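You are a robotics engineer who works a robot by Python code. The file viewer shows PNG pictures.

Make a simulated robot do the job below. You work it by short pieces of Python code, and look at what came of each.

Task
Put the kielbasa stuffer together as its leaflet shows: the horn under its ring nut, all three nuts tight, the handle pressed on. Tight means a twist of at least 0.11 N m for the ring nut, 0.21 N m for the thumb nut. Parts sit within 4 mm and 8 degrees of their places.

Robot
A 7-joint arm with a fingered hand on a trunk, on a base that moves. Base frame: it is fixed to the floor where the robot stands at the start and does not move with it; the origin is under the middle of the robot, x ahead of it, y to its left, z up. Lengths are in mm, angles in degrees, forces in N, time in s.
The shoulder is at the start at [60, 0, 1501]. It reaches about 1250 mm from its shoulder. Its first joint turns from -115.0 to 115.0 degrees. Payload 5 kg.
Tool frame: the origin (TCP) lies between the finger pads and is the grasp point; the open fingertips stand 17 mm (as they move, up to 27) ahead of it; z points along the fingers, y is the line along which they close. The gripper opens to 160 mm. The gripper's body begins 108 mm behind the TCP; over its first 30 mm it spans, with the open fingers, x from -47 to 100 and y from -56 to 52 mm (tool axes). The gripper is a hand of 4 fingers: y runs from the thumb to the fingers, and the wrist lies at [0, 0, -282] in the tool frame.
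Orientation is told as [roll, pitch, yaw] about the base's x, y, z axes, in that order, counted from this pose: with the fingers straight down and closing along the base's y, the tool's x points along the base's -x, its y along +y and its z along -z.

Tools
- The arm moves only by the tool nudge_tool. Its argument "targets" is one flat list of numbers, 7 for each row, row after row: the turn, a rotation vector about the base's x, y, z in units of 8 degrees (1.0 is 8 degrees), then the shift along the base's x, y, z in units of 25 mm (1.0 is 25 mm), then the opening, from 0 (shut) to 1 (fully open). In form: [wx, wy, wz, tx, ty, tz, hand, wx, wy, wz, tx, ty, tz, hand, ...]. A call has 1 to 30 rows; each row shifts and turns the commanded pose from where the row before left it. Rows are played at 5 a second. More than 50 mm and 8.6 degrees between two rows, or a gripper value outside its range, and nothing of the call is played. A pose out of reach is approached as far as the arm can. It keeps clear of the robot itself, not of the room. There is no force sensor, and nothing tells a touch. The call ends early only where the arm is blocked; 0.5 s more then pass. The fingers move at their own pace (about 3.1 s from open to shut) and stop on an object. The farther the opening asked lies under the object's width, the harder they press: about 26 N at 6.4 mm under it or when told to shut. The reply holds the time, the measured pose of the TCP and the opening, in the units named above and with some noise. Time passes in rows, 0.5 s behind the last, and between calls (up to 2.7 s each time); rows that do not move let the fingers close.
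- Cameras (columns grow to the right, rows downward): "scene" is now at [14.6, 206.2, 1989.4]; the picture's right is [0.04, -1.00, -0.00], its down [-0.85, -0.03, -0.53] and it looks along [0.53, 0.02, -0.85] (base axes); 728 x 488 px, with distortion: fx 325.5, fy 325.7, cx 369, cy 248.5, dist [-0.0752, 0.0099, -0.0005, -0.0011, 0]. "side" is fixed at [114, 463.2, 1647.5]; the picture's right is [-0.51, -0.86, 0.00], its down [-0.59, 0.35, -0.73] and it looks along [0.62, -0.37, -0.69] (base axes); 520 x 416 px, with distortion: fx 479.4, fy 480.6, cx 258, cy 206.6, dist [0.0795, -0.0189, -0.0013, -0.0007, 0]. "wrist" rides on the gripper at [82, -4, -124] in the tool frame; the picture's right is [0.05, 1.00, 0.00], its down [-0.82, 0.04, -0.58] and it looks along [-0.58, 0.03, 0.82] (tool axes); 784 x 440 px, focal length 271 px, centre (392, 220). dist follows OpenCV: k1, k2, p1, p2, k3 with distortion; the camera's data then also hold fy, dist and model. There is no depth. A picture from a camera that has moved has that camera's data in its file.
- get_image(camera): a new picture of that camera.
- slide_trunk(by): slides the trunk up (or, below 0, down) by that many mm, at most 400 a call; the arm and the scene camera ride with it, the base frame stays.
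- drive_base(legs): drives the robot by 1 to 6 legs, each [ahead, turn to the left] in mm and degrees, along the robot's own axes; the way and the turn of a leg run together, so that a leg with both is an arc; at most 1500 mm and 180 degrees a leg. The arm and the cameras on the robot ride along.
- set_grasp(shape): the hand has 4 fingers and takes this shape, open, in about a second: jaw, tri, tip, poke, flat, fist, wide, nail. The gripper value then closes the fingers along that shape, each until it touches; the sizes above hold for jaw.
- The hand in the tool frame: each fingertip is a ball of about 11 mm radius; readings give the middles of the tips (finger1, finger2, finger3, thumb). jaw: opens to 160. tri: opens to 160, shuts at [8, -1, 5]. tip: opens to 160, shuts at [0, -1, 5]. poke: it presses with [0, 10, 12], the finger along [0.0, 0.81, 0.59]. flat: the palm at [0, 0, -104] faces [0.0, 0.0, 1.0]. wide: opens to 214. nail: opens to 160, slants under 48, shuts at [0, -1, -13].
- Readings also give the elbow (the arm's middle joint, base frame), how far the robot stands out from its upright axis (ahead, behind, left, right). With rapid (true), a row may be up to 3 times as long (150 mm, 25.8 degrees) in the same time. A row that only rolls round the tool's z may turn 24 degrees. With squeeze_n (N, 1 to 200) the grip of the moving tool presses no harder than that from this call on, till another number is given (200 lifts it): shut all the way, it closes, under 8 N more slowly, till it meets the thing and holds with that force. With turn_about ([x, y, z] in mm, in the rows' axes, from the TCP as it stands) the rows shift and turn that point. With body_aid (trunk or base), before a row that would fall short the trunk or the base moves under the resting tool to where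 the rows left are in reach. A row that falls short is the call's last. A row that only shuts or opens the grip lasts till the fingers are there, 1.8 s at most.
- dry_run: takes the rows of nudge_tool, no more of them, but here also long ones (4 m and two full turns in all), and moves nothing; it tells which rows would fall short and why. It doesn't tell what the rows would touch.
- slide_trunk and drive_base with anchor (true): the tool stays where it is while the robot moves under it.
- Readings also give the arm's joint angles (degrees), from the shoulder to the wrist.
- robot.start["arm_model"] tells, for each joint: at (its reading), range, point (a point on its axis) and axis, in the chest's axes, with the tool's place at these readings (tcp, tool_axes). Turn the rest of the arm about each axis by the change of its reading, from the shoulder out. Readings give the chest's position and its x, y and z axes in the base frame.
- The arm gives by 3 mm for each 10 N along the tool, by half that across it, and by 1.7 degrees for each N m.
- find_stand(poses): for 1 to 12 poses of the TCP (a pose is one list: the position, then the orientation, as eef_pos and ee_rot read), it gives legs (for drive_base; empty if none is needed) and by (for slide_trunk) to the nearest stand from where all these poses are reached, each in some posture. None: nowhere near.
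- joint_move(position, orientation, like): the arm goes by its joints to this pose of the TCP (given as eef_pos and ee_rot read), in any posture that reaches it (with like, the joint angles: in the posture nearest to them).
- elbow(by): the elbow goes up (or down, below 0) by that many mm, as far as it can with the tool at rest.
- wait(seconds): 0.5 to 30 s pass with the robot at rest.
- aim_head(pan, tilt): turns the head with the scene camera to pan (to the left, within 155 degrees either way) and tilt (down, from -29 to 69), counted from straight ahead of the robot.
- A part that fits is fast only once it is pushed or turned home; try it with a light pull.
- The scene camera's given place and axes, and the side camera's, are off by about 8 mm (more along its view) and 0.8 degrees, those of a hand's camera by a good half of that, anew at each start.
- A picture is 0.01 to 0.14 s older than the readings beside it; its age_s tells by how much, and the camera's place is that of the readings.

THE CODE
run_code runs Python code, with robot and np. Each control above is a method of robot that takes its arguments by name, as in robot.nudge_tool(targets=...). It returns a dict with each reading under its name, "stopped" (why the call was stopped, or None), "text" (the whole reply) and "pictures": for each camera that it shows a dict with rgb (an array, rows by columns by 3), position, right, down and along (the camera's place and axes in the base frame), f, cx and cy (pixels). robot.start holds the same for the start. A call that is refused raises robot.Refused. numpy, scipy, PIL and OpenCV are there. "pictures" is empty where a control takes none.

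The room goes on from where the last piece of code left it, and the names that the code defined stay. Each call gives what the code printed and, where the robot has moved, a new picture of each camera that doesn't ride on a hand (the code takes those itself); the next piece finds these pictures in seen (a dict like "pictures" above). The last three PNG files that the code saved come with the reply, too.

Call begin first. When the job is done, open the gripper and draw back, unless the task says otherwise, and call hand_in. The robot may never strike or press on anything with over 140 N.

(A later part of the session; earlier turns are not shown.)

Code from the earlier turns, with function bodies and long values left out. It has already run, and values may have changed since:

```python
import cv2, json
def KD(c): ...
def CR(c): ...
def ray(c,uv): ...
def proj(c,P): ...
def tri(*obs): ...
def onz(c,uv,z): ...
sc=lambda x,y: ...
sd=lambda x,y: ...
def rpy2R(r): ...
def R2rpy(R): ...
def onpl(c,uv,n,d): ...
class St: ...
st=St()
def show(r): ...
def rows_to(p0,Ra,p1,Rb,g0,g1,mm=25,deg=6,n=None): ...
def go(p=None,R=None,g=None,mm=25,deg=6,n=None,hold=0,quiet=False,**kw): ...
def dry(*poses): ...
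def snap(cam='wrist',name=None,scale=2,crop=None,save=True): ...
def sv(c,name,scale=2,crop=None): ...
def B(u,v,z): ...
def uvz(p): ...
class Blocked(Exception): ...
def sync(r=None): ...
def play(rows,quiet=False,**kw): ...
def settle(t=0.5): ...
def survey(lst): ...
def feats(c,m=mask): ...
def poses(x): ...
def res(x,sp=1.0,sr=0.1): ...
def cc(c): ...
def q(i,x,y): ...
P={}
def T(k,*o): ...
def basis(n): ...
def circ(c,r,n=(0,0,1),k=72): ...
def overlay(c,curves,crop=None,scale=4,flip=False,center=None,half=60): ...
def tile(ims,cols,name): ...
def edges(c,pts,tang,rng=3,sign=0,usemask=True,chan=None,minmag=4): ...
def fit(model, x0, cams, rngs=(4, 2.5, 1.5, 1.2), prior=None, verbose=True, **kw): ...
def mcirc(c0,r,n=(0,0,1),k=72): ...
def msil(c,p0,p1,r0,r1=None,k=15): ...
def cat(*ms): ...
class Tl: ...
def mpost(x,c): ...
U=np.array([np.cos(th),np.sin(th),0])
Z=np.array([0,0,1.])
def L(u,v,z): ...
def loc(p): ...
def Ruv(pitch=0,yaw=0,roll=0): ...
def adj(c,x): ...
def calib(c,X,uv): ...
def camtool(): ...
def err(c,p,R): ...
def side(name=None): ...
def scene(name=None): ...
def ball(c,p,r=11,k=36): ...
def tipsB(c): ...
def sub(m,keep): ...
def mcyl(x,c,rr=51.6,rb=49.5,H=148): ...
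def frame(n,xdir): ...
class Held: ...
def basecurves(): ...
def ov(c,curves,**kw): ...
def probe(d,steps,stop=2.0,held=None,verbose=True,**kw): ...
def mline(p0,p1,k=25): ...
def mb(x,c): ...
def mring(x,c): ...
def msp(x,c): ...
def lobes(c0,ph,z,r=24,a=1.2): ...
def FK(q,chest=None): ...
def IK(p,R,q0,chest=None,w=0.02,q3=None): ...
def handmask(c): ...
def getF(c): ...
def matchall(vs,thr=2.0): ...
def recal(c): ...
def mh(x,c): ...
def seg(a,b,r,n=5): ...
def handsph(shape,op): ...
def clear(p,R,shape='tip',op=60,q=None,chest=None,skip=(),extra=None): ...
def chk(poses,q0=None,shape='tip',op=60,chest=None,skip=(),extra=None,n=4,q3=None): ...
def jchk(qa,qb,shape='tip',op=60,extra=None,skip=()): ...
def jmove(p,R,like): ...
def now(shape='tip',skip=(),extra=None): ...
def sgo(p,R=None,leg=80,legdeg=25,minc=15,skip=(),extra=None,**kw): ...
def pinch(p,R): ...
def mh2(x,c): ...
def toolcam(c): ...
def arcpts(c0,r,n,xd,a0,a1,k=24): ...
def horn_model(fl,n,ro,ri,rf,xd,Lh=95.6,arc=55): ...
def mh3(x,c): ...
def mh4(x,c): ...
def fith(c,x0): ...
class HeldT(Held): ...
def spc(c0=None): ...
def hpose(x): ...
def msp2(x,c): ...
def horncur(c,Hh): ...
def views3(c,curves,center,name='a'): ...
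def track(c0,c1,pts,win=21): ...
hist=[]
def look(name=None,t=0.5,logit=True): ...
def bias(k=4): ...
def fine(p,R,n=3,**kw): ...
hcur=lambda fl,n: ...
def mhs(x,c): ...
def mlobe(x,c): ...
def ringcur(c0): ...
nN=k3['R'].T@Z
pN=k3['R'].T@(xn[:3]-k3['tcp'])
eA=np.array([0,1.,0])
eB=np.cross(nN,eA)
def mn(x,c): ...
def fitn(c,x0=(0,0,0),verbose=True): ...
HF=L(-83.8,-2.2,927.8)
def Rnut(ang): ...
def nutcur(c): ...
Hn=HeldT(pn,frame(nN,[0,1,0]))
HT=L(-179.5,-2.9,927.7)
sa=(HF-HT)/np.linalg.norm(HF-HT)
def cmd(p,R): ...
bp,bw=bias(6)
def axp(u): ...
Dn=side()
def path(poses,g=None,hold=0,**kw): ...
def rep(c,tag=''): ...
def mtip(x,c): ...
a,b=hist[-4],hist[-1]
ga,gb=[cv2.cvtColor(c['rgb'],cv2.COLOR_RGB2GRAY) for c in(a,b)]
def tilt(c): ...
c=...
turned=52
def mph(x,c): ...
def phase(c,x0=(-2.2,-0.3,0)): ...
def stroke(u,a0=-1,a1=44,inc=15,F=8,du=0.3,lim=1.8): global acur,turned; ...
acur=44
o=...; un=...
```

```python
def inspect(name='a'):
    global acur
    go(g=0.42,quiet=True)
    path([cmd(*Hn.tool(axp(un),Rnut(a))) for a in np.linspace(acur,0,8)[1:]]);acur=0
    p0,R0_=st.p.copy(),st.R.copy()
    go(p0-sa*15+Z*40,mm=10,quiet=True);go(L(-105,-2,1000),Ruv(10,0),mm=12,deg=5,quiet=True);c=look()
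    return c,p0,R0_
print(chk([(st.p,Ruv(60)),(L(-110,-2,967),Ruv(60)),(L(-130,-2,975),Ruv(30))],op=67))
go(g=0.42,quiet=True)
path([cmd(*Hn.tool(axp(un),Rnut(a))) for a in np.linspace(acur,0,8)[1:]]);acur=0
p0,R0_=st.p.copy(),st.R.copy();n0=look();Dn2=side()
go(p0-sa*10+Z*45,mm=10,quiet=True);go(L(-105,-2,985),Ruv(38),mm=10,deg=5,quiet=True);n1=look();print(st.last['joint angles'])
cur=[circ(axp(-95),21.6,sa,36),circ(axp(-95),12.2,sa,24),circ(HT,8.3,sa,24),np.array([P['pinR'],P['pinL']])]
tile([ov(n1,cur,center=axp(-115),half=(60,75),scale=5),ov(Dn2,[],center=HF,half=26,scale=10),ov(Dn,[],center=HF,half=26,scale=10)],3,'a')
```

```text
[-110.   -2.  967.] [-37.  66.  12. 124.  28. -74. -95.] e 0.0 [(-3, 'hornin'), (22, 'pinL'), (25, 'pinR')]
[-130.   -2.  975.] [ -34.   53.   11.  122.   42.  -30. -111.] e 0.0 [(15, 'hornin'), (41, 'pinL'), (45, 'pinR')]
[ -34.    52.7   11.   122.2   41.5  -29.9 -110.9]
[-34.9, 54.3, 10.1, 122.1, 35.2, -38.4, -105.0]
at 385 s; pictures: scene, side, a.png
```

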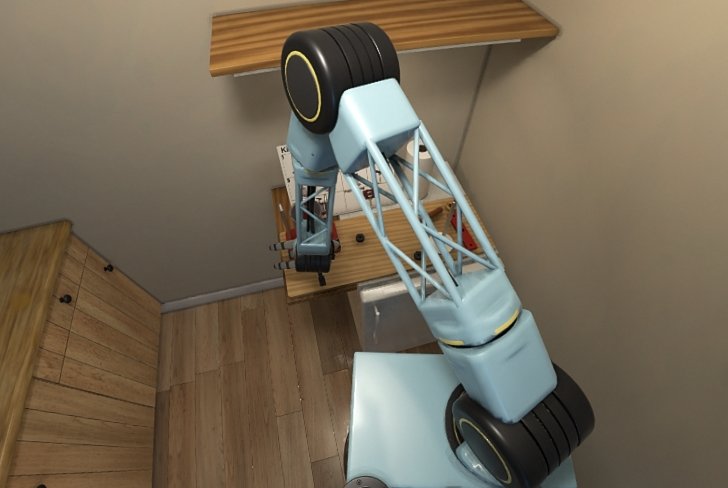

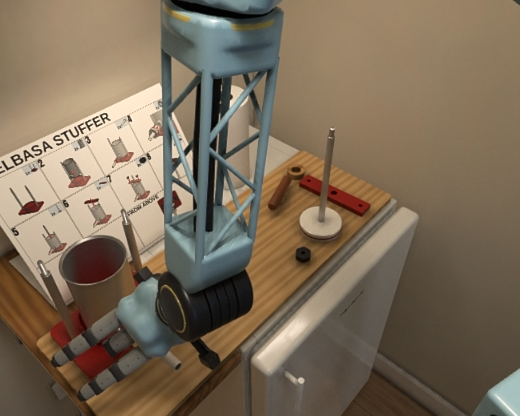

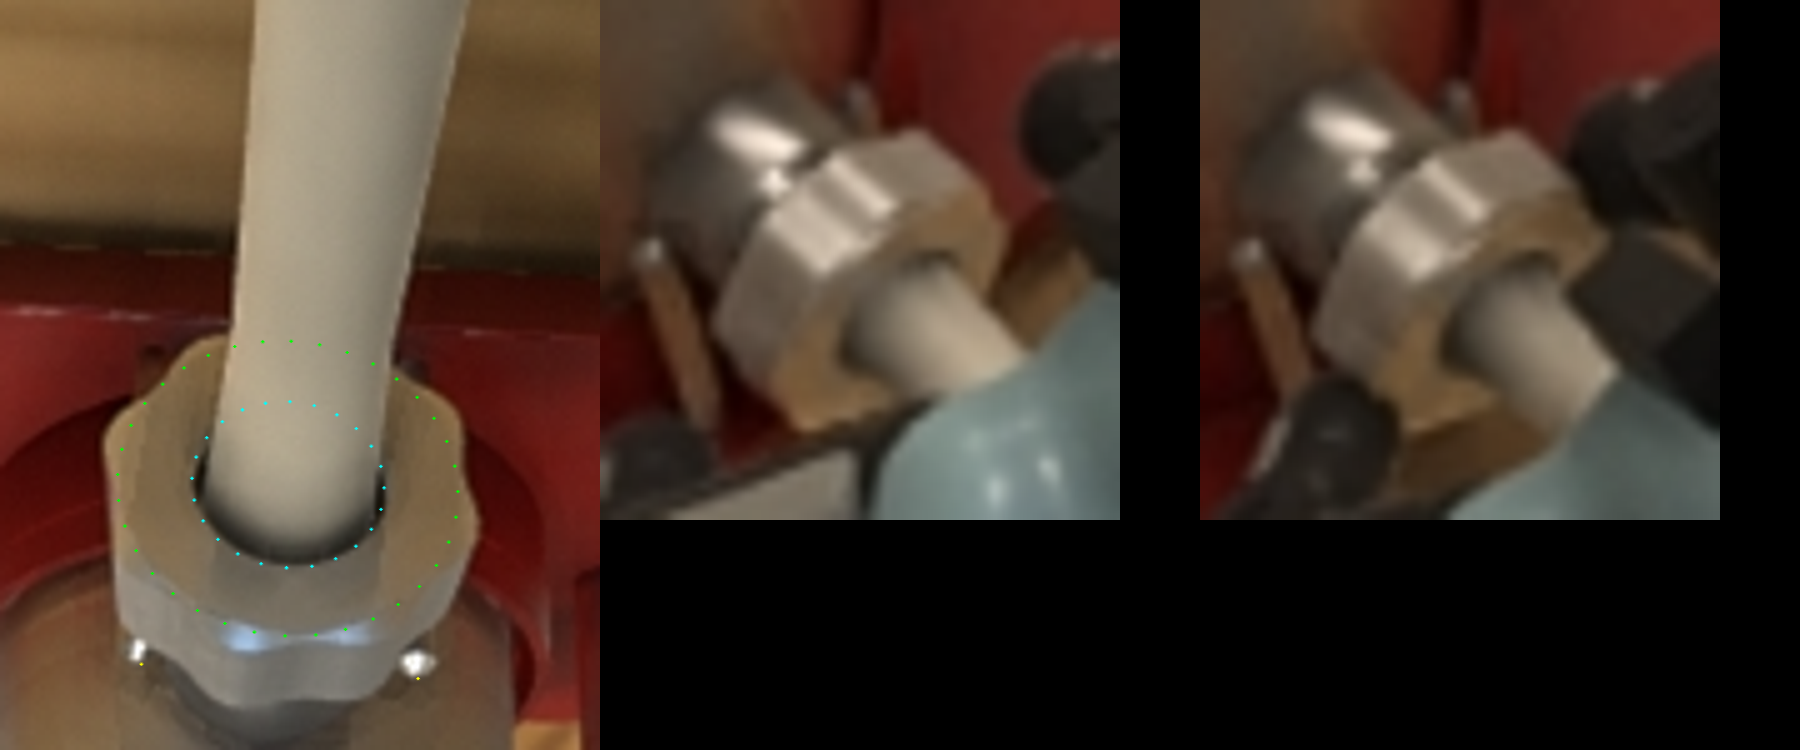

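```python
go(p0-sa*10+Z*45,R0_,mm=10,deg=5,quiet=True);go(p0,R0_,mm=8,quiet=True)
un=-95.6
for k in range(9):
    o,stp=stroke(un,du=0.37);un+=0.37
    if stp is not None: break
tile([ov(c,[],crop=(320,150,540,370),scale=1.75) for c in o],4,'a')
```

```text
367 op 42.7 t -0.6 ph 5 | t -0.4 ph 6 rot -0.42 op 43.1 | t -0.8 ph 6 rot -0.35 op 43.1 | t -1.0 ph 7 rot -0.41 op 43.2 | [-94.9  -2.5 926.1]
 412 op 43.7 t -0.5 ph 7 | t -1.0 ph 7 rot -0.25 op 43.3 | t -1.1 ph 7 rot -0.33 op 43.2 | t -1.6 ph 7 rot -0.54 op 43.0 | [-93.5  -2.8 926.8]
 457 op 43.1 t -1.1 ph 7 | t -0.9 ph 8 rot -0.37 op 43.0 | t -1.2 ph 8 rot -0.29 op 42.8 | t -1.3 ph 8 rot -0.23 op 42.8 | [-93.2  -3.1 926.1]
 502 op 44.9 t -1.2 ph 8 | t -1.5 ph 8 rot -0.64 op 44.2 | t -1.8 ph 9 rot -0.64 op 44.1 | t -1.8 ph 9 rot -0.67 op 44.1 | [-92.7  -3.4 925.8]
 547 op 43.0 t -1.6 ph 9 | t -1.2 ph 12 rot -0.46 op 42.6 | t -1.6 ph 10 rot -0.48 op 42.7 | t -1.5 ph 9 rot -0.39 op 42.1 | [-92.2  -3.  927.3]
 592 op 43.3 t -1.3 ph 10 | t -1.5 ph 12 rot -0.60 op 44.2 | t -1.7 ph 12 rot -0.58 op 44.2 | t -1.9 ph 13 rot -0.13 op 44.2 | [-90.8  -3.1 925.6]
 637 op 44.2 t -1.4 ph 13 | t -1.6 ph 13 rot -0.34 op 44.0 | t -1.4 ph 13 rot -0.30 op 43.9 | t -1.6 ph 13 rot -0.37 op 43.8 | [-91.7  -2.6 924.8]
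 682 op 44.1 t -1.3 ph 13 | t -1.2 ph 15 rot -0.58 op 43.5 | t -0.8 ph 16 rot -0.66 op 43.5 | t -1.4 ph 16 rot -0.53 op 43.3 | [-91.5  -3.1 925.7]
 727 op 43.2 t -0.8 ph 5 | t -0.7 ph 11 rot -0.64 op 43.0 | <<< stop at 14.0
at 485 s; pictures: scene, side, a.png
```

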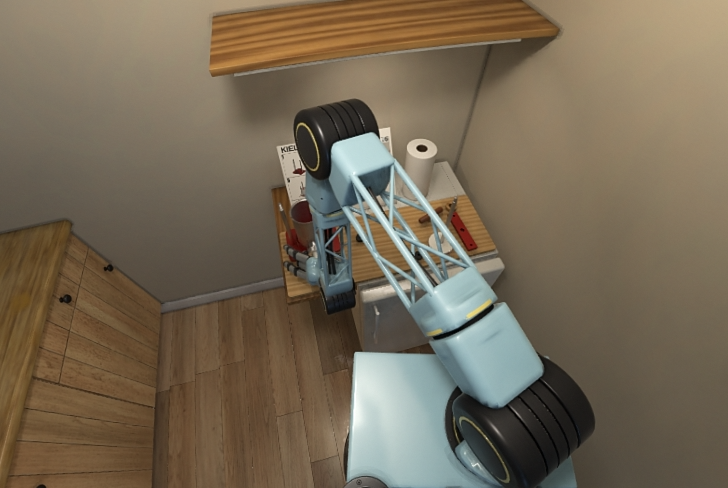

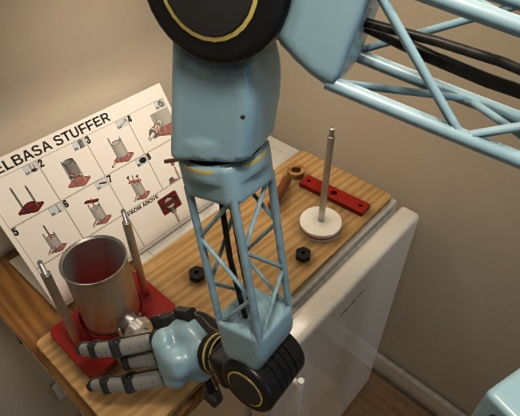

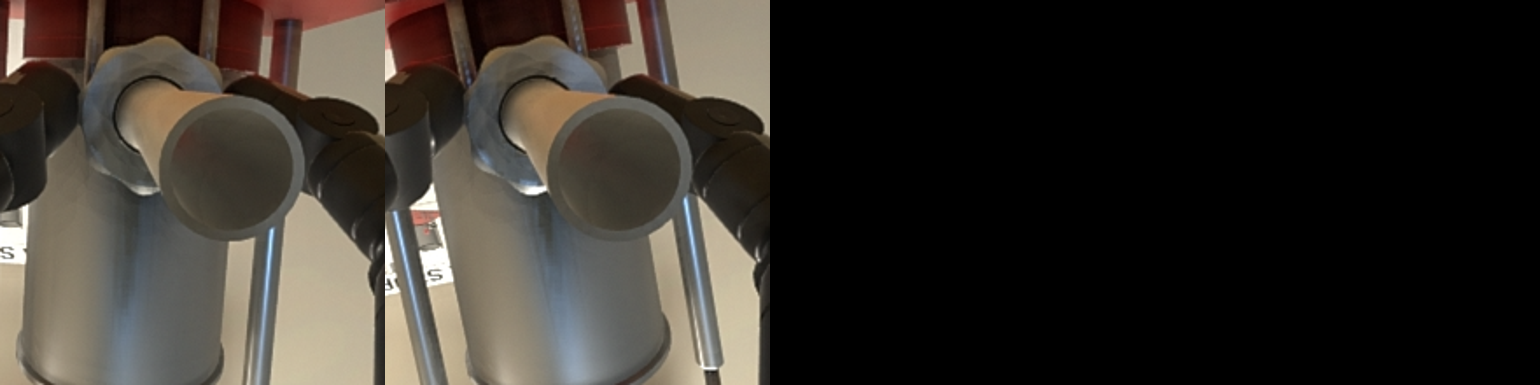

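```python
un=-92.5
for k in range(8):
    o,stp=stroke(un,a1=45,du=0.37);un+=0.37
    if stp is not None: break
tile([ov(c,[],crop=(320,150,540,370),scale=1.75) for c in o],4,'a')
```

```text
742 op 43.3 t -1.1 ph 2 | t -1.5 ph 3 rot -0.41 op 43.3 | t -1.7 ph 3 rot -0.27 op 43.3 | t -1.8 ph -4 rot -0.75 op 42.8 | <<< stop at 45.0
at 496 s; pictures: scene, side, a.png
```

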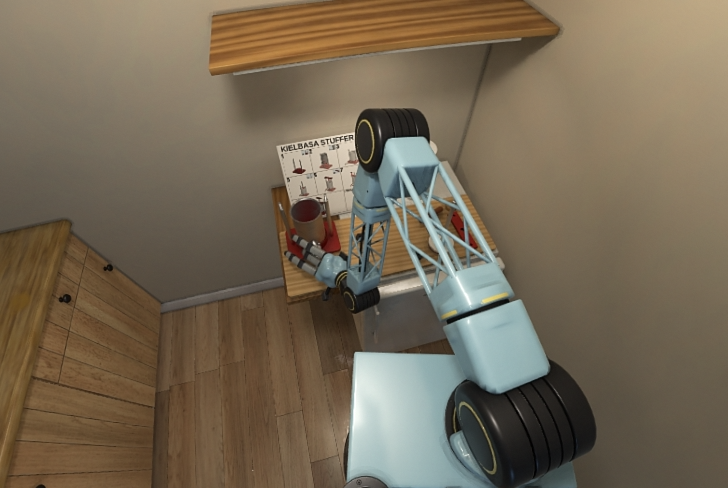

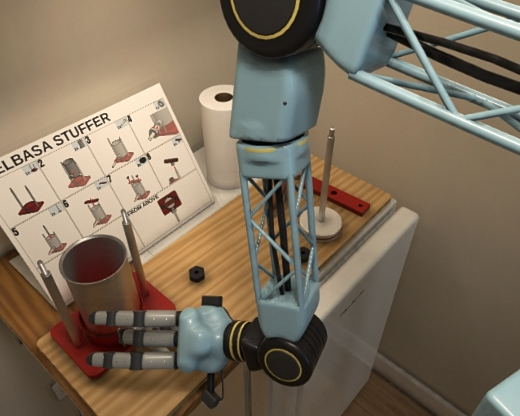

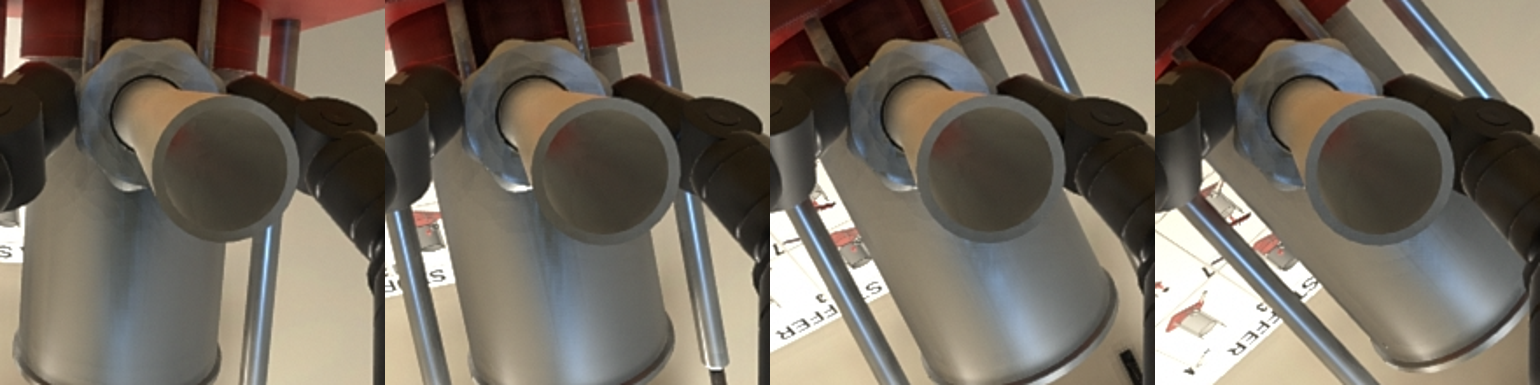

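```python
def stroke(u,a0=-1,a1=45,inc=15,F=8,du=0.3,lim=1.8):
    global turned,acur
    go(g=0.36,quiet=True)
    path([cmd(*Hn.tool(axp(u),Rnut(a))) for a in np.linspace(acur,a0,8)[1:]])
    go(g=0.2,hold=2,quiet=True,squeeze_n=F);c=look();t0=tilt(c);p0=phase(c)[0][2];out=[c];s='%4d op %.1f t %.1f ph %.0f |'%(turned,c['open'],t0[0],p0)
    A=np.linspace(a0,a1,int(round((a1-a0)/inc))+1)
    for x0,x1 in zip(A[:-1],A[1:]):
        path([cmd(*Hn.tool(axp(u+du*(a-a0)/(a1-a0)),Rnut(a))) for a in np.linspace(x0,x1,5)[1:]]);c=look();t=tilt(c);ph=phase(c)[0][2];out.append(c);turned+=x1-x0;acur=x1
        w_=(c['bw']-bw)@U;s+=' t %.1f ph %.0f rot %.2f op %.1f |'%(t[0],ph,w_,c['open'])
        if abs(t[0]-t0[0])>lim or 5<(ph-p0)%45<33 or w_<-0.95:
            print(s,'<<< stop at',x1);return out,x1
    print(s,loc(Hn.at(c)[0]));return out,None
for k in range(8):
    o,stp=stroke(un,a1=45,du=0.37);un+=0.37
    if stp is not None: break
tile([ov(c,[],crop=(320,150,540,370),scale=1.75) for c in o],4,'a')
```

```text
788 op 42.6 t -1.8 ph -7 | t -1.8 ph -11 rot -0.65 op 42.5 | t -1.6 ph 14 rot -0.54 op 42.5 | <<< stop at 29.666666666666668
at 506 s; pictures: scene, side, a.png
```

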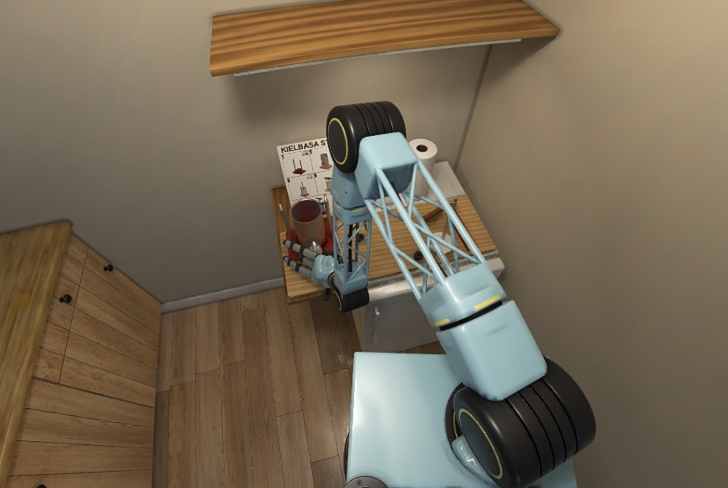

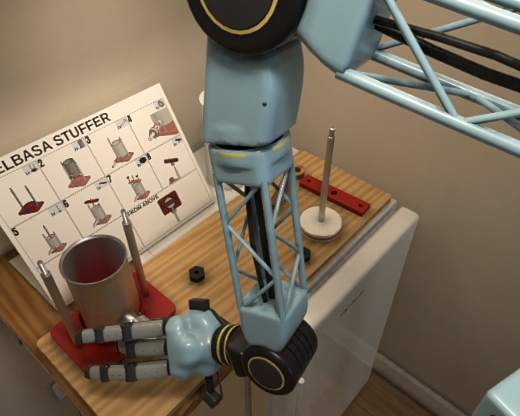

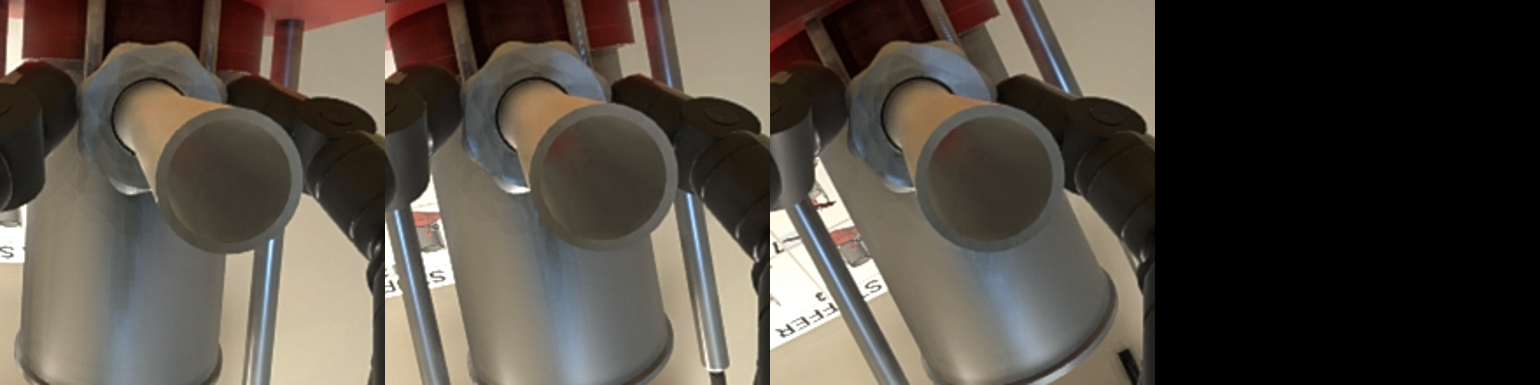

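```python
path([cmd(*Hn.tool(axp(un),Rnut(a))) for a in np.linspace(acur,45,5)[1:]]);turned+=45-acur;acur=45;c=look();print(tilt(c),c['open'])
go(g=0.36,quiet=True);cs_=[]
for a1 in(30,15,-1):
    path([cmd(*Hn.tool(axp(un),Rnut(a))) for a in np.linspace(acur,a1,4)[1:]]);acur=a1;c=look();cs_.append(c)
    print(loc(Hn.at(c)[0]),c['bp']-bp,c['bw']-bw,st.last['chest position'],st.last['robot x, y, heading'])
def phase(c,x0=None):
    tc=toolcam(c);best=None
    for b_ in(0,-2.2):
      for ph in(-15,0,15):
        x=fit(mph,[-1,b_,ph],[tc],rngs=(3,1.5,1),usemask=False,verbose=False,minmag=2)
        e,n,ok=edges(tc,*mph(x,tc),rng=1.5,usemask=False,minmag=2);d=np.abs(((proj(tc,mph(x,tc)[0])-e)*n).sum(1));sc_=(np.where(ok,np.minimum(d,1),1)).mean()
        if best is None or sc_<best[0]: best=(sc_,x)
    x=best[1];x[2]=(x[2]+22.5)%45-22.5;return x,best[0]
print([phase(c) for c in o+cs_])
tile([ov(toolcam(c),[mph(phase(c)[0],c)[0]],crop=(330,150,480,300),scale=3.3) for c in cs_],3,'a')
```

```text
(np.float64(-1.5656570045850806), np.float64(-0.3215969611512051), np.float64(0.9460817107146917)) 42.4
[-88.6  -4.  925.2] [ 3.5 -0.8 -2.6] [-0.2 -0.2  1. ] [0.3, 0.3, 1399.7] [0.3, -1.0, 0.2]
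[-88.3  -2.9 925.6] [ 3.5  0.4 -2.2] [-0.4  0.   1.1] [0.3, 0.4, 1399.5] [0.3, -1.0, 0.2]
[-88.6  -2.9 925.9] [ 3.1  0.3 -1.9] [-0.5  0.1  1.2] [0.6, -0.1, 1400.4] [0.3, -1.0, 0.2]
[(array([-0.4, -2.5,  3.5]), np.float64(0.5296845552297572)), (array([-0.7, -2.2,  3.8]), np.float64(0.47607602845223773)), (array([-0.7, -2.1,  3.8]), np.float64(0.47116624182489486)), (array([ -0.5,  -1.1, -10.5]), np.float64(0.5193053662622386)), (array([-1.6, -1.6, 19.3]), np.float64(0.48811930410524484)), (array([-2.6, -1.3,  2.9]), np.float64(0.47858405973923385))]
at 513 s; pictures: scene, side, a.png
```

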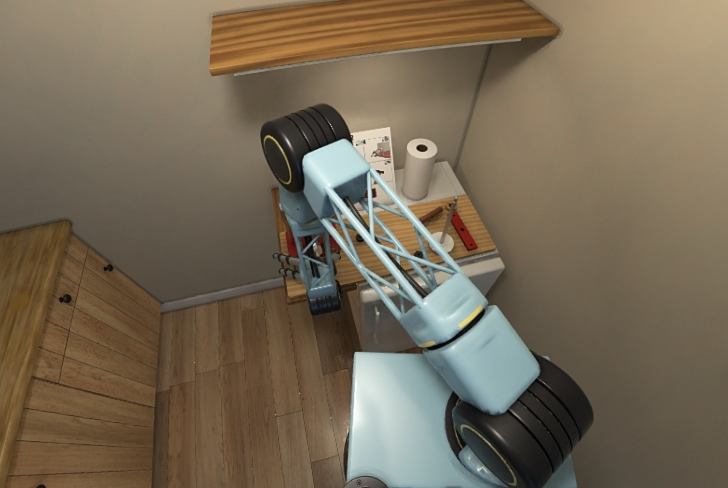

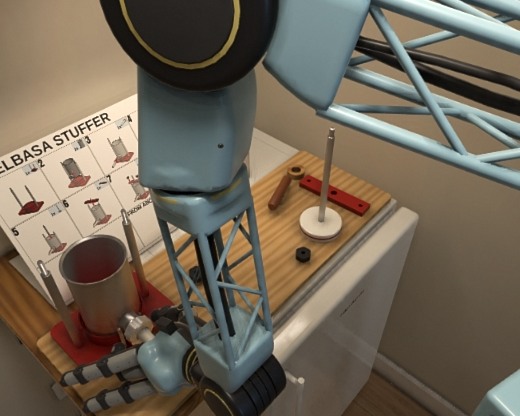

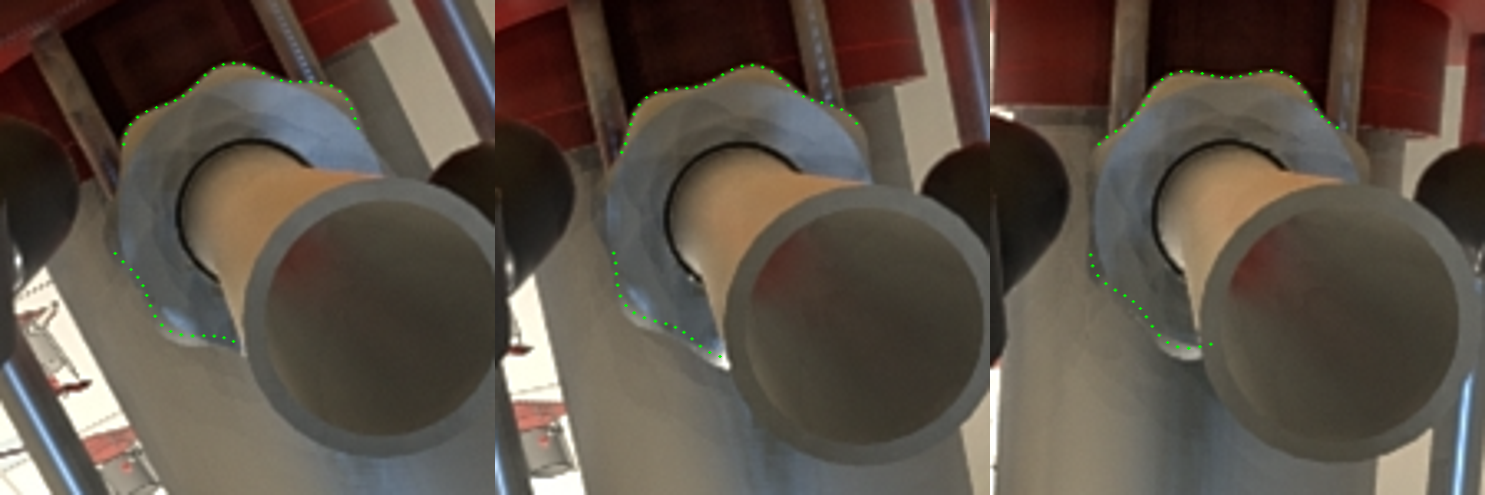

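```python
bp,bw=bias(3)
def inspect():
    global acur,bp,bw
    go(g=0.42,quiet=True)
    path([cmd(*Hn.tool(axp(un),Rnut(a))) for a in np.linspace(acur,0,8)[1:]]);acur=0
    p0,R0_=st.p.copy(),st.R.copy();n0=look();D=side()
    go(p0-sa*10+Z*45,mm=10,quiet=True);go(*cmd(L(-120,-2,975),Ruv(30)),mm=10,deg=5,quiet=True);n1=look()
    go(*cmd(L(-105,-2,1015),Ruv(15)),mm=10,deg=5,quiet=True);n2=look();print(st.last['joint angles'])
    return n0,n1,n2,D,p0,R0_
n0,n1,n2,Dn3,p0,R0_=inspect()
def mface(x,c): return cat(arcpts(L(x[0],x[1],927.7),12.2,sa,Z,-80,80,20))
def mtip2(x,c): return cat(arcpts(L(x[0],x[1],927.6),6.9,sa,Z,0,345,24))
for c in(n1,n2):
    xf=fit(mface,[-91,-2.3],[c],rngs=(4,2,1),usemask=False,minmag=2);xt=fit(mtip2,[-180,-2.5],[c],rngs=(4,2,1),usemask=False,minmag=2)
cur=[mface(xf,c)[0],mtip2(xt,c)[0],circ(axp(xf[0]+18),23,sa,36)]
tile([ov(c,cur,center=axp(-115),half=(60,100),scale=4) for c in(n1,n2)]+[ov(Dn3,[],center=HF,half=26,scale=9)],3,'a')
```

```text
[-54.9, 49.5, -19.1, 112.7, 55.7, 10.0, -117.0]
fit [-89.9   -2.84] n 20 med 0.11
fit [-181.21   -3.83] n 24 med 0.14
fit [-90.68  -2.19] n 20 med 0.06
numpy/_core/fromnumeric.py:3860: RuntimeWarning: Mean of empty slice.
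  return _methods._mean(a, axis=axis, dtype=dtype,
numpy/_core/_methods.py:144: RuntimeWarning: invalid value encountered in scalar divide
  ret = ret.dtype.type(ret / rcount)
fit [-181.51   -3.03] n 0 med nan
at 522 s; pictures: scene, side, a.png
```

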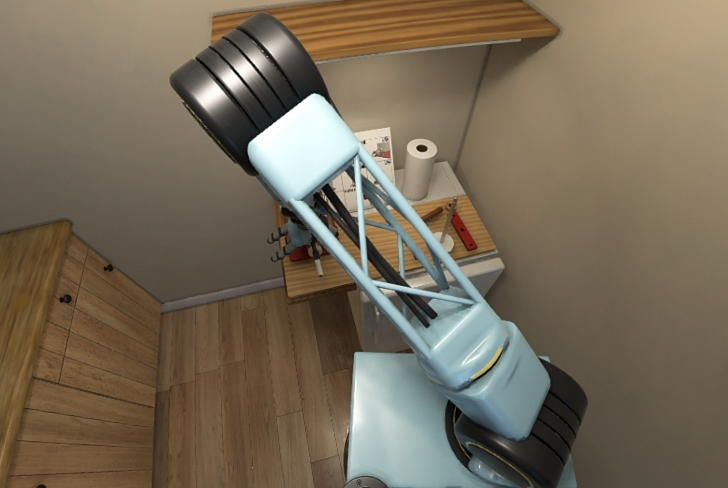

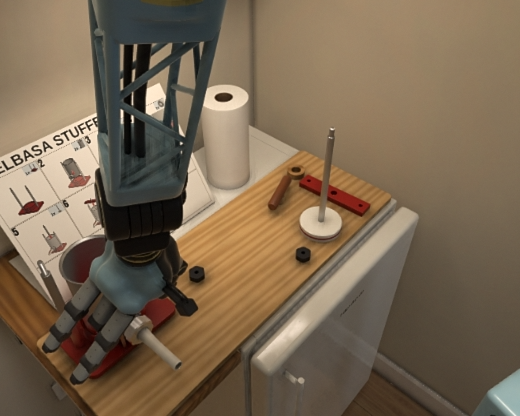

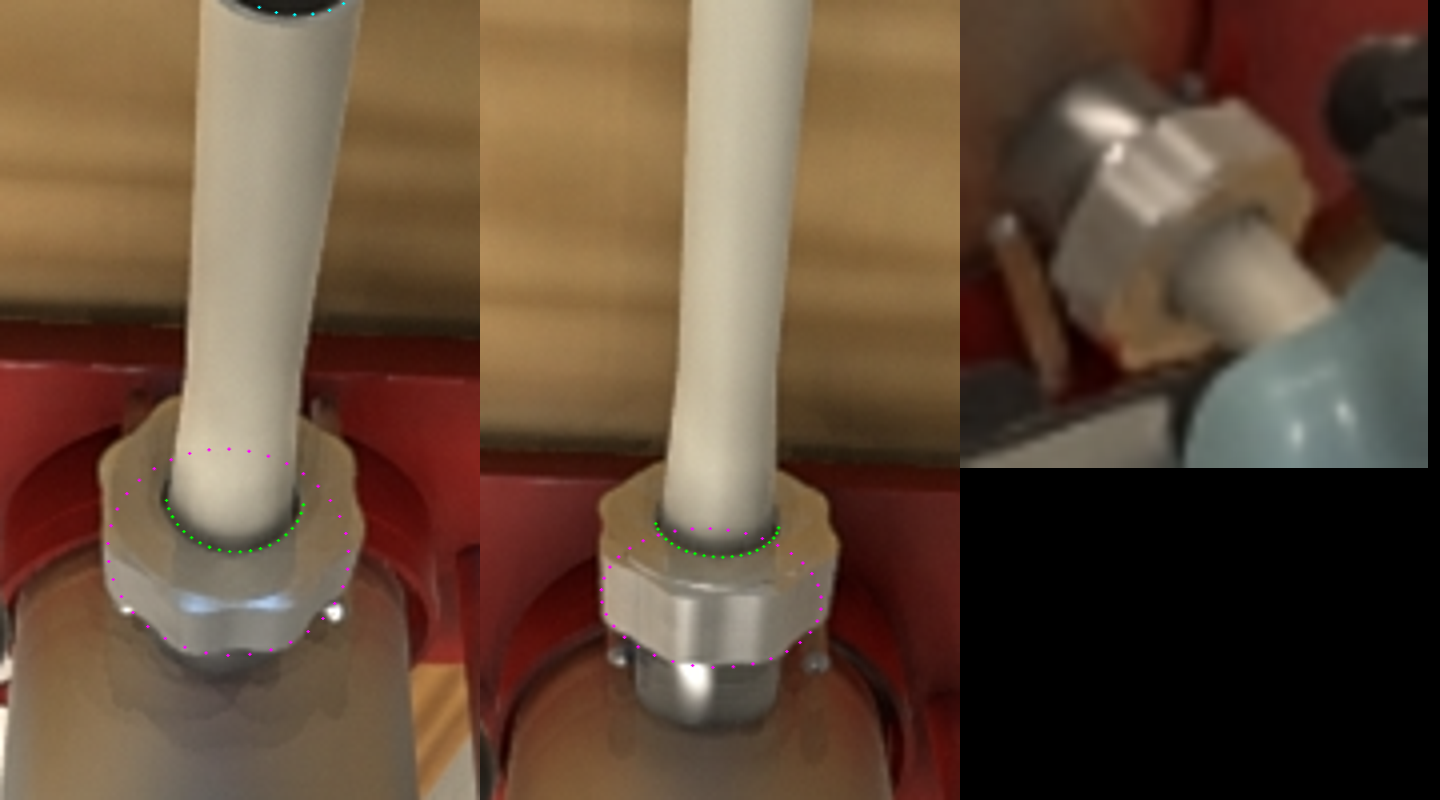

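```python
sgo(cmd(L(-120,-2,975),Ruv(30))[0],Ruv(30),skip=('hornin',),mm=10,deg=5);sgo(p0-sa*10+Z*45,R0_,skip=('hornin',),mm=10,deg=5);go(p0,R0_,mm=8,quiet=True)
un=-90.3
def rebias(a,n=2):
    global bp,bw
    b=[]
    for i in range(n):
        c=look();b.append(np.r_[c['bp'],c['bw']]);m=np.mean(b,0)*0.75+0.25*np.r_[bp,bw] if n==1 else np.mean(b,0)
        bp,bw=m[:3],m[3:];go(*cmd(*Hn.tool(axp(un),Rnut(a))),quiet=True)
rebias(0,3);print(bp,bw,st.last['joint angles'])
def stroke(u,a0=-1,a1=45,inc=15,F=8,du=0.3,lim=1.8):
    global turned,acur
    go(g=0.36,quiet=True)
    path([cmd(*Hn.tool(axp(u),Rnut(a))) for a in np.linspace(acur,a0,8)[1:]]);rebias(a0,1)
    go(g=0.2,hold=2,quiet=True,squeeze_n=F);c=look();t0=tilt(c);p0=phase(c)[0][2];out=[c];s='%4d op %.1f t %.1f ph %.0f |'%(turned,c['open'],t0[0],p0)
    A=np.linspace(a0,a1,int(round((a1-a0)/inc))+1)
    for x0,x1 in zip(A[:-1],A[1:]):
        path([cmd(*Hn.tool(axp(u+du*(a-a0)/(a1-a0)),Rnut(a))) for a in np.linspace(x0,x1,5)[1:]]);c=look();t=tilt(c);ph=phase(c)[0][2];out.append(c);turned+=x1-x0;acur=x1
        w_=(c['bw']-bw)@U;s+=' t %.1f ph %.0f rot %.2f op %.1f |'%(t[0],ph,w_,c['open'])
        if abs(t[0]-t0[0])>lim or 5<(ph-p0)%45<33 or w_<-0.95:
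            print(s,'<<< stop at',x1);return out,x1
    print(s,loc(Hn.at(c)[0]));return out,None
for k in range(6):
    o,stp=stroke(un,a1=45,inc=9.2,du=0.37);un+=0.37
    if stp is not None: break
tile([ov(c,[],crop=(320,150,540,370),scale=2.2) for c in o],3,'a')
```

```text
[-120.4   -0.3  975.5] [-33.4, 53.0, 10.8, 120.6, 41.5, -28.2, -112.5] elbow [-320.6 -103.6 1667.6] [(55, 'pinL'), (56, 'pinR'), (63, 'cyl')]
[-99.7  -1.2 974.7] [-36.1, 65.3, 11.8, 123.8, 27.4, -72.0, -96.2] elbow [-284.   -69.5 1573.7] [(39, 'pinL'), (41, 'cyl'), (41, 'pinR')]
[ 1.4 -0.7 -2.3] [-0.5  0.3  0.8] [-36.4, 71.1, 10.8, 118.7, 26.1, -73.1, -95.9]
 834 op 43.5 t -1.2 ph 3 | t -0.8 ph 5 rot 0.08 op 42.7 | t -0.8 ph 5 rot 0.00 op 42.7 | t -0.6 ph 5 rot -0.05 op 42.8 | t -0.9 ph 5 rot -0.15 op 42.7 | t -1.0 ph 5 rot 0.15 op 42.7 | [-90.4  -2.  927.4]
 880 op 43.9 t -0.9 ph 4 | t -0.8 ph 3 rot 0.10 op 43.6 | t -1.0 ph 4 rot 0.29 op 43.6 | t -0.9 ph 3 rot 0.27 op 43.5 | t -1.2 ph 2 rot 0.03 op 42.5 | t -1.0 ph 3 rot 0.15 op 42.0 | [-89.3  -2.3 928.5]
 926 op 42.8 t -1.0 ph 2 | t -0.8 ph 3 rot -0.17 op 42.8 | t -0.7 ph 3 rot -0.24 op 42.8 | t -0.8 ph 3 rot 0.08 op 41.7 | t -0.8 ph 3 rot -0.02 op 41.4 | t -0.9 ph 3 rot -0.13 op 41.0 | [-89.3  -3.7 928.1]
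 972 op 43.4 t -0.7 ph 3 | t -0.7 ph 3 rot -0.22 op 43.1 | t -0.7 ph 3 rot -0.26 op 43.3 | t -0.3 ph 2 rot -0.39 op 43.3 | t -0.6 ph 1 rot -0.08 op 43.3 | t -0.5 ph 1 rot -0.38 op 43.4 | [-88.8  -2.2 928. ]
1018 op 43.7 t -0.4 ph 1 | t 0.1 ph 2 rot -0.47 op 43.2 | t -0.3 ph 3 rot -0.17 op 42.9 | t -0.5 ph 3 rot -0.40 op 43.0 | t -0.8 ph 3 rot -0.40 op 42.7 | t -0.9 ph 4 rot -0.23 op 42.7 | [-88.8  -3.4 926.5]
1064 op 43.7 t -0.7 ph 3 | t -0.5 ph 3 rot -0.12 op 43.5 | t -0.2 ph 4 rot -0.44 op 43.0 | t -0.7 ph 5 rot -0.56 op 43.2 | t -1.7 ph 5 rot -0.55 op 43.2 | t -0.4 ph 15 rot -0.33 op 43.2 | <<< stop at 45.0
at 621 s; pictures: scene, side, a.png
```

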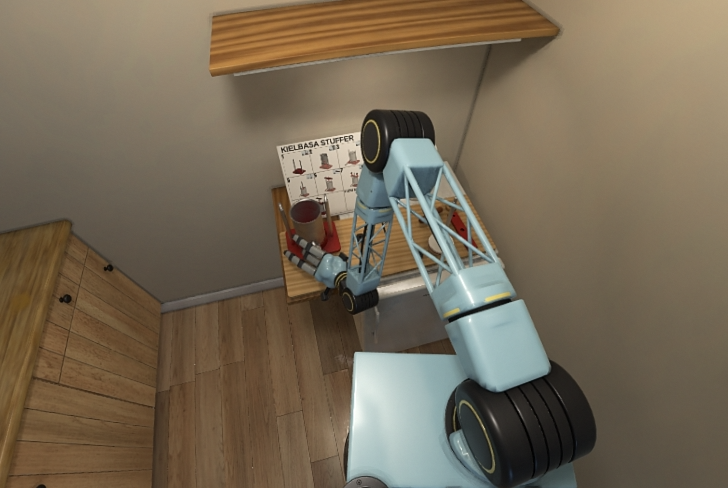

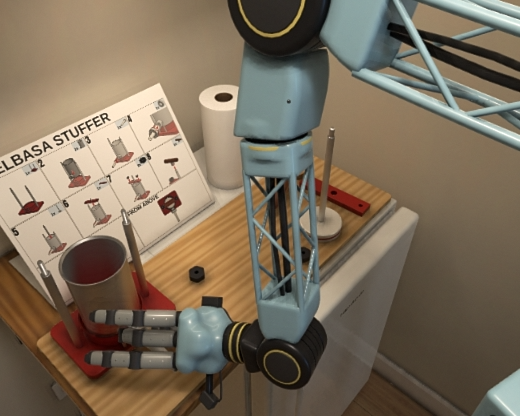

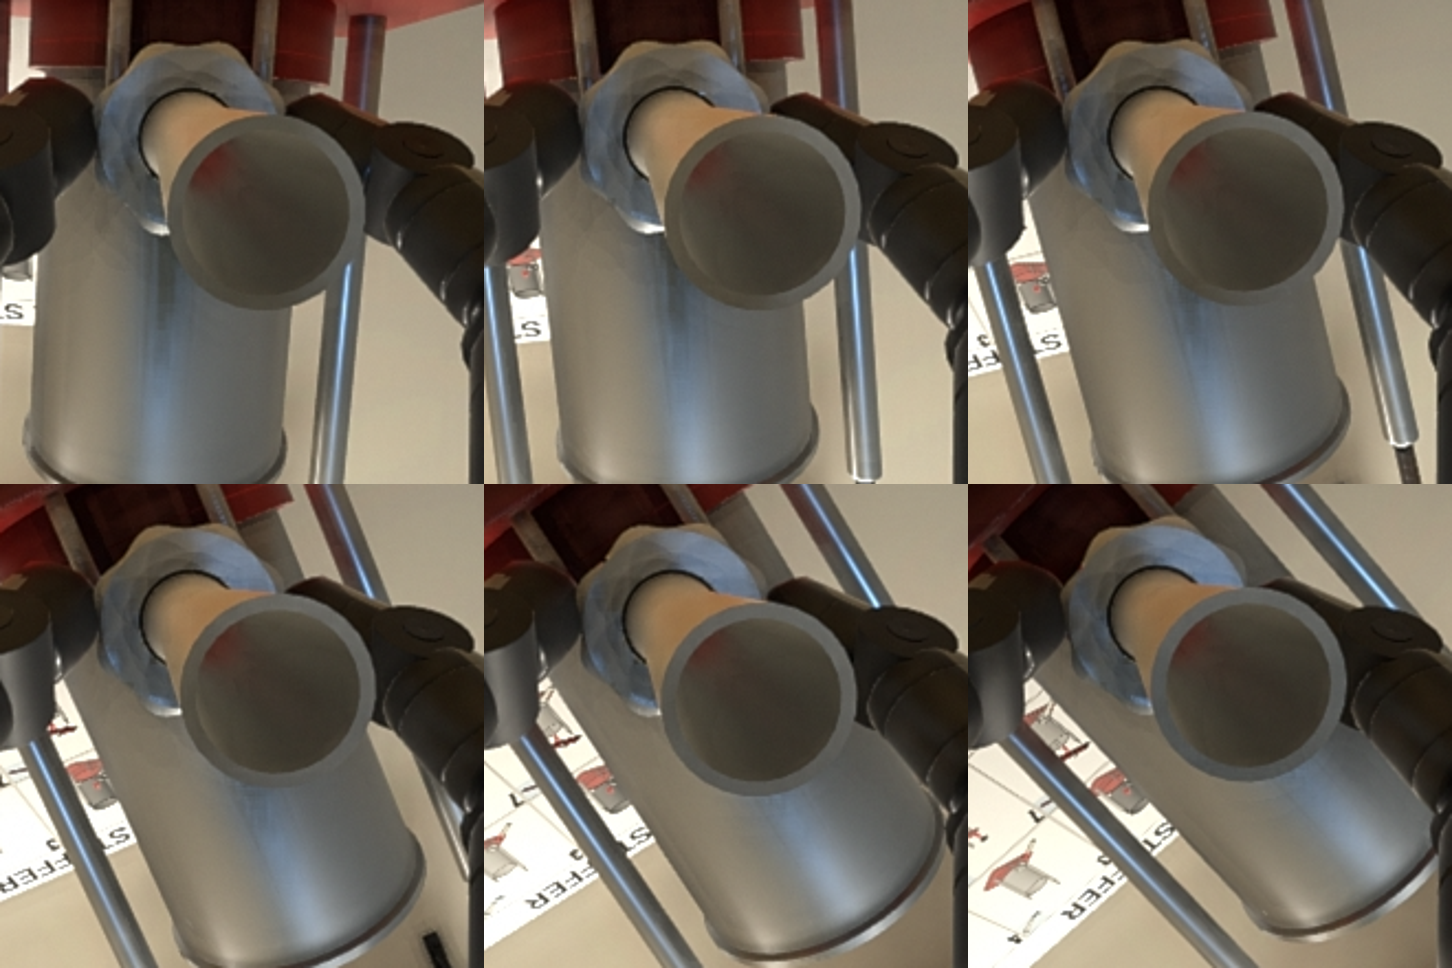

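```python
print([phase(c) for c in o[-3:]])
tile([ov(toolcam(c),[mph(phase(c)[0],c)[0]] if k else [],crop=(345,155,455,275),scale=4.5) for k in(0,1) for c in o[-3:]],3,'a')
```

```text
[(array([-0.6,  0.5,  4.8]), np.float64(0.4785530895399213)), (array([-0.9,  0.5,  5. ]), np.float64(0.462249568485485)), (array([-0.9,  1.5, 14.5]), np.float64(0.5172792983449418))]
at 621 s; pictures: a.png
```

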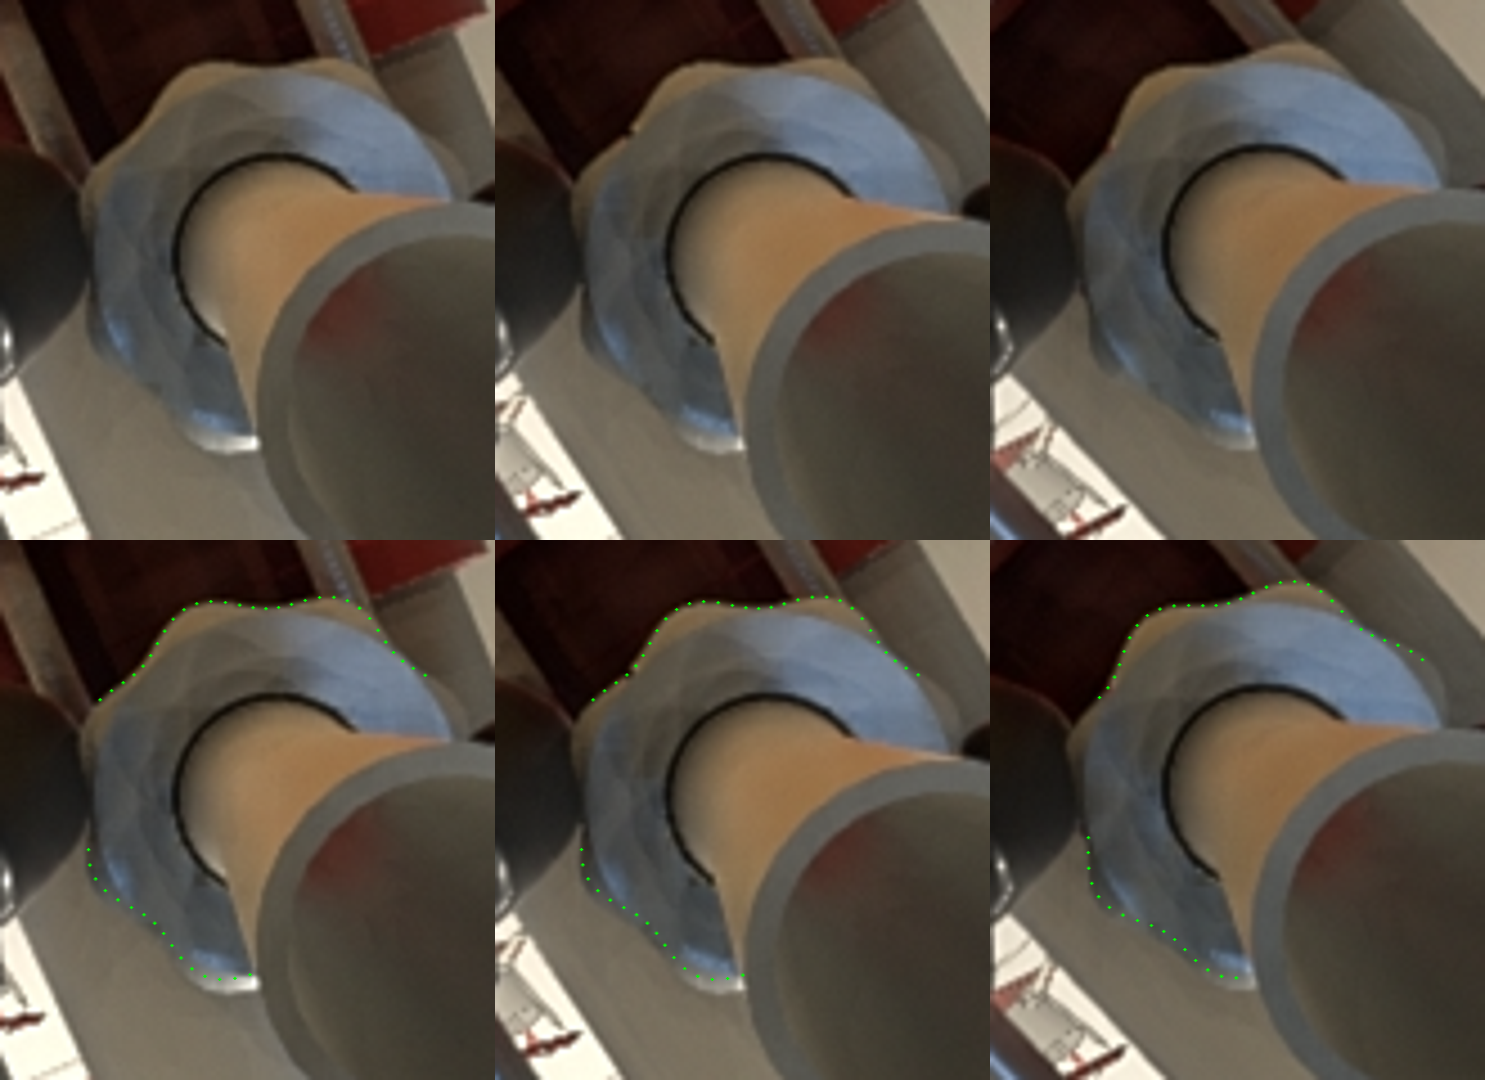

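```python
go(g=0.36,quiet=True);un=-88.6
path([cmd(*Hn.tool(axp(un),Rnut(a))) for a in np.linspace(acur,-9,9)[1:]]);acur=-9;rebias(-9,3)
print(now(skip=('hornin',)))
def ang(c):
    R=Hn.at(c)[1];return np.degrees(np.arctan2(np.cross(Rnut(0)[:,0],R[:,0])@sa,Rnut(0)[:,0]@R[:,0]))
def line(c,a):
    t=tilt(c);ph=phase(c)[0][2];print('cmd %.1f hand %.2f lag %.2f ph %.1f nutworld %.1f  cyl %.1f tilt %.1f op %.1f'%(a,ang(c),a-ang(c),ph,ang(c)-ph,t[0],t[1],c['open']),loc(Hn.at(c)[0]));return t,ph
for a in(-7,-5):
    go(*cmd(*Hn.tool(axp(un),Rnut(a))),quiet=True);c=look();line(c,a)
go(g=0.0,hold=3,quiet=True,squeeze_n=18);c=look();t0,p0_=line(c,-5);o=[c]
for a in np.arange(-3,12,2.):
    go(*cmd(*Hn.tool(axp(un),Rnut(a))),n=2,quiet=True);c=look();t,ph=line(c,a);o.append(c);acur=a
    if abs(t[0]-t0[0])>2.5 or a-ang(c)>1.2: break
tile([ov(c,[],crop=(320,150,540,390),scale=2.2) for c in (o[0],o[len(o)//2],o[-1])],3,'a')
```

```text
[(12, 'board'), (15, 'pinL'), (15, 'pinR')]
cmd -7.0 hand -7.13 lag 0.13 ph 7.8 nutworld -14.9  cyl -0.2 tilt -0.1 op 57.8 [-87.4  -3.3 928.3]
cmd -5.0 hand -5.09 lag 0.09 ph 10.1 nutworld -15.2  cyl -0.1 tilt -0.4 op 57.8 [-88.1  -2.9 928.1]
cmd -5.0 hand -5.08 lag 0.08 ph 10.7 nutworld -15.8  cyl -0.2 tilt -0.7 op 42.1 [-87.7  -3.1 927.9]
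cmd -3.0 hand -3.55 lag 0.55 ph 11.9 nutworld -15.4  cyl 0.3 tilt -0.2 op 41.7 [-88.   -1.9 927.6]
cmd -1.0 hand -1.53 lag 0.53 ph 11.6 nutworld -13.1  cyl -0.8 tilt -0.4 op 41.6 [-86.6  -0.7 928.8]
cmd 1.0 hand 0.64 lag 0.36 ph 12.3 nutworld -11.6  cyl -0.2 tilt -0.7 op 41.4 [-87.8  -1.6 928.1]
cmd 3.0 hand 2.47 lag 0.53 ph 12.6 nutworld -10.1  cyl -3.6 tilt -2.3 op 41.6 [-87.2  -2.8 929. ]
at 636 s; pictures: scene, side, a.png
```

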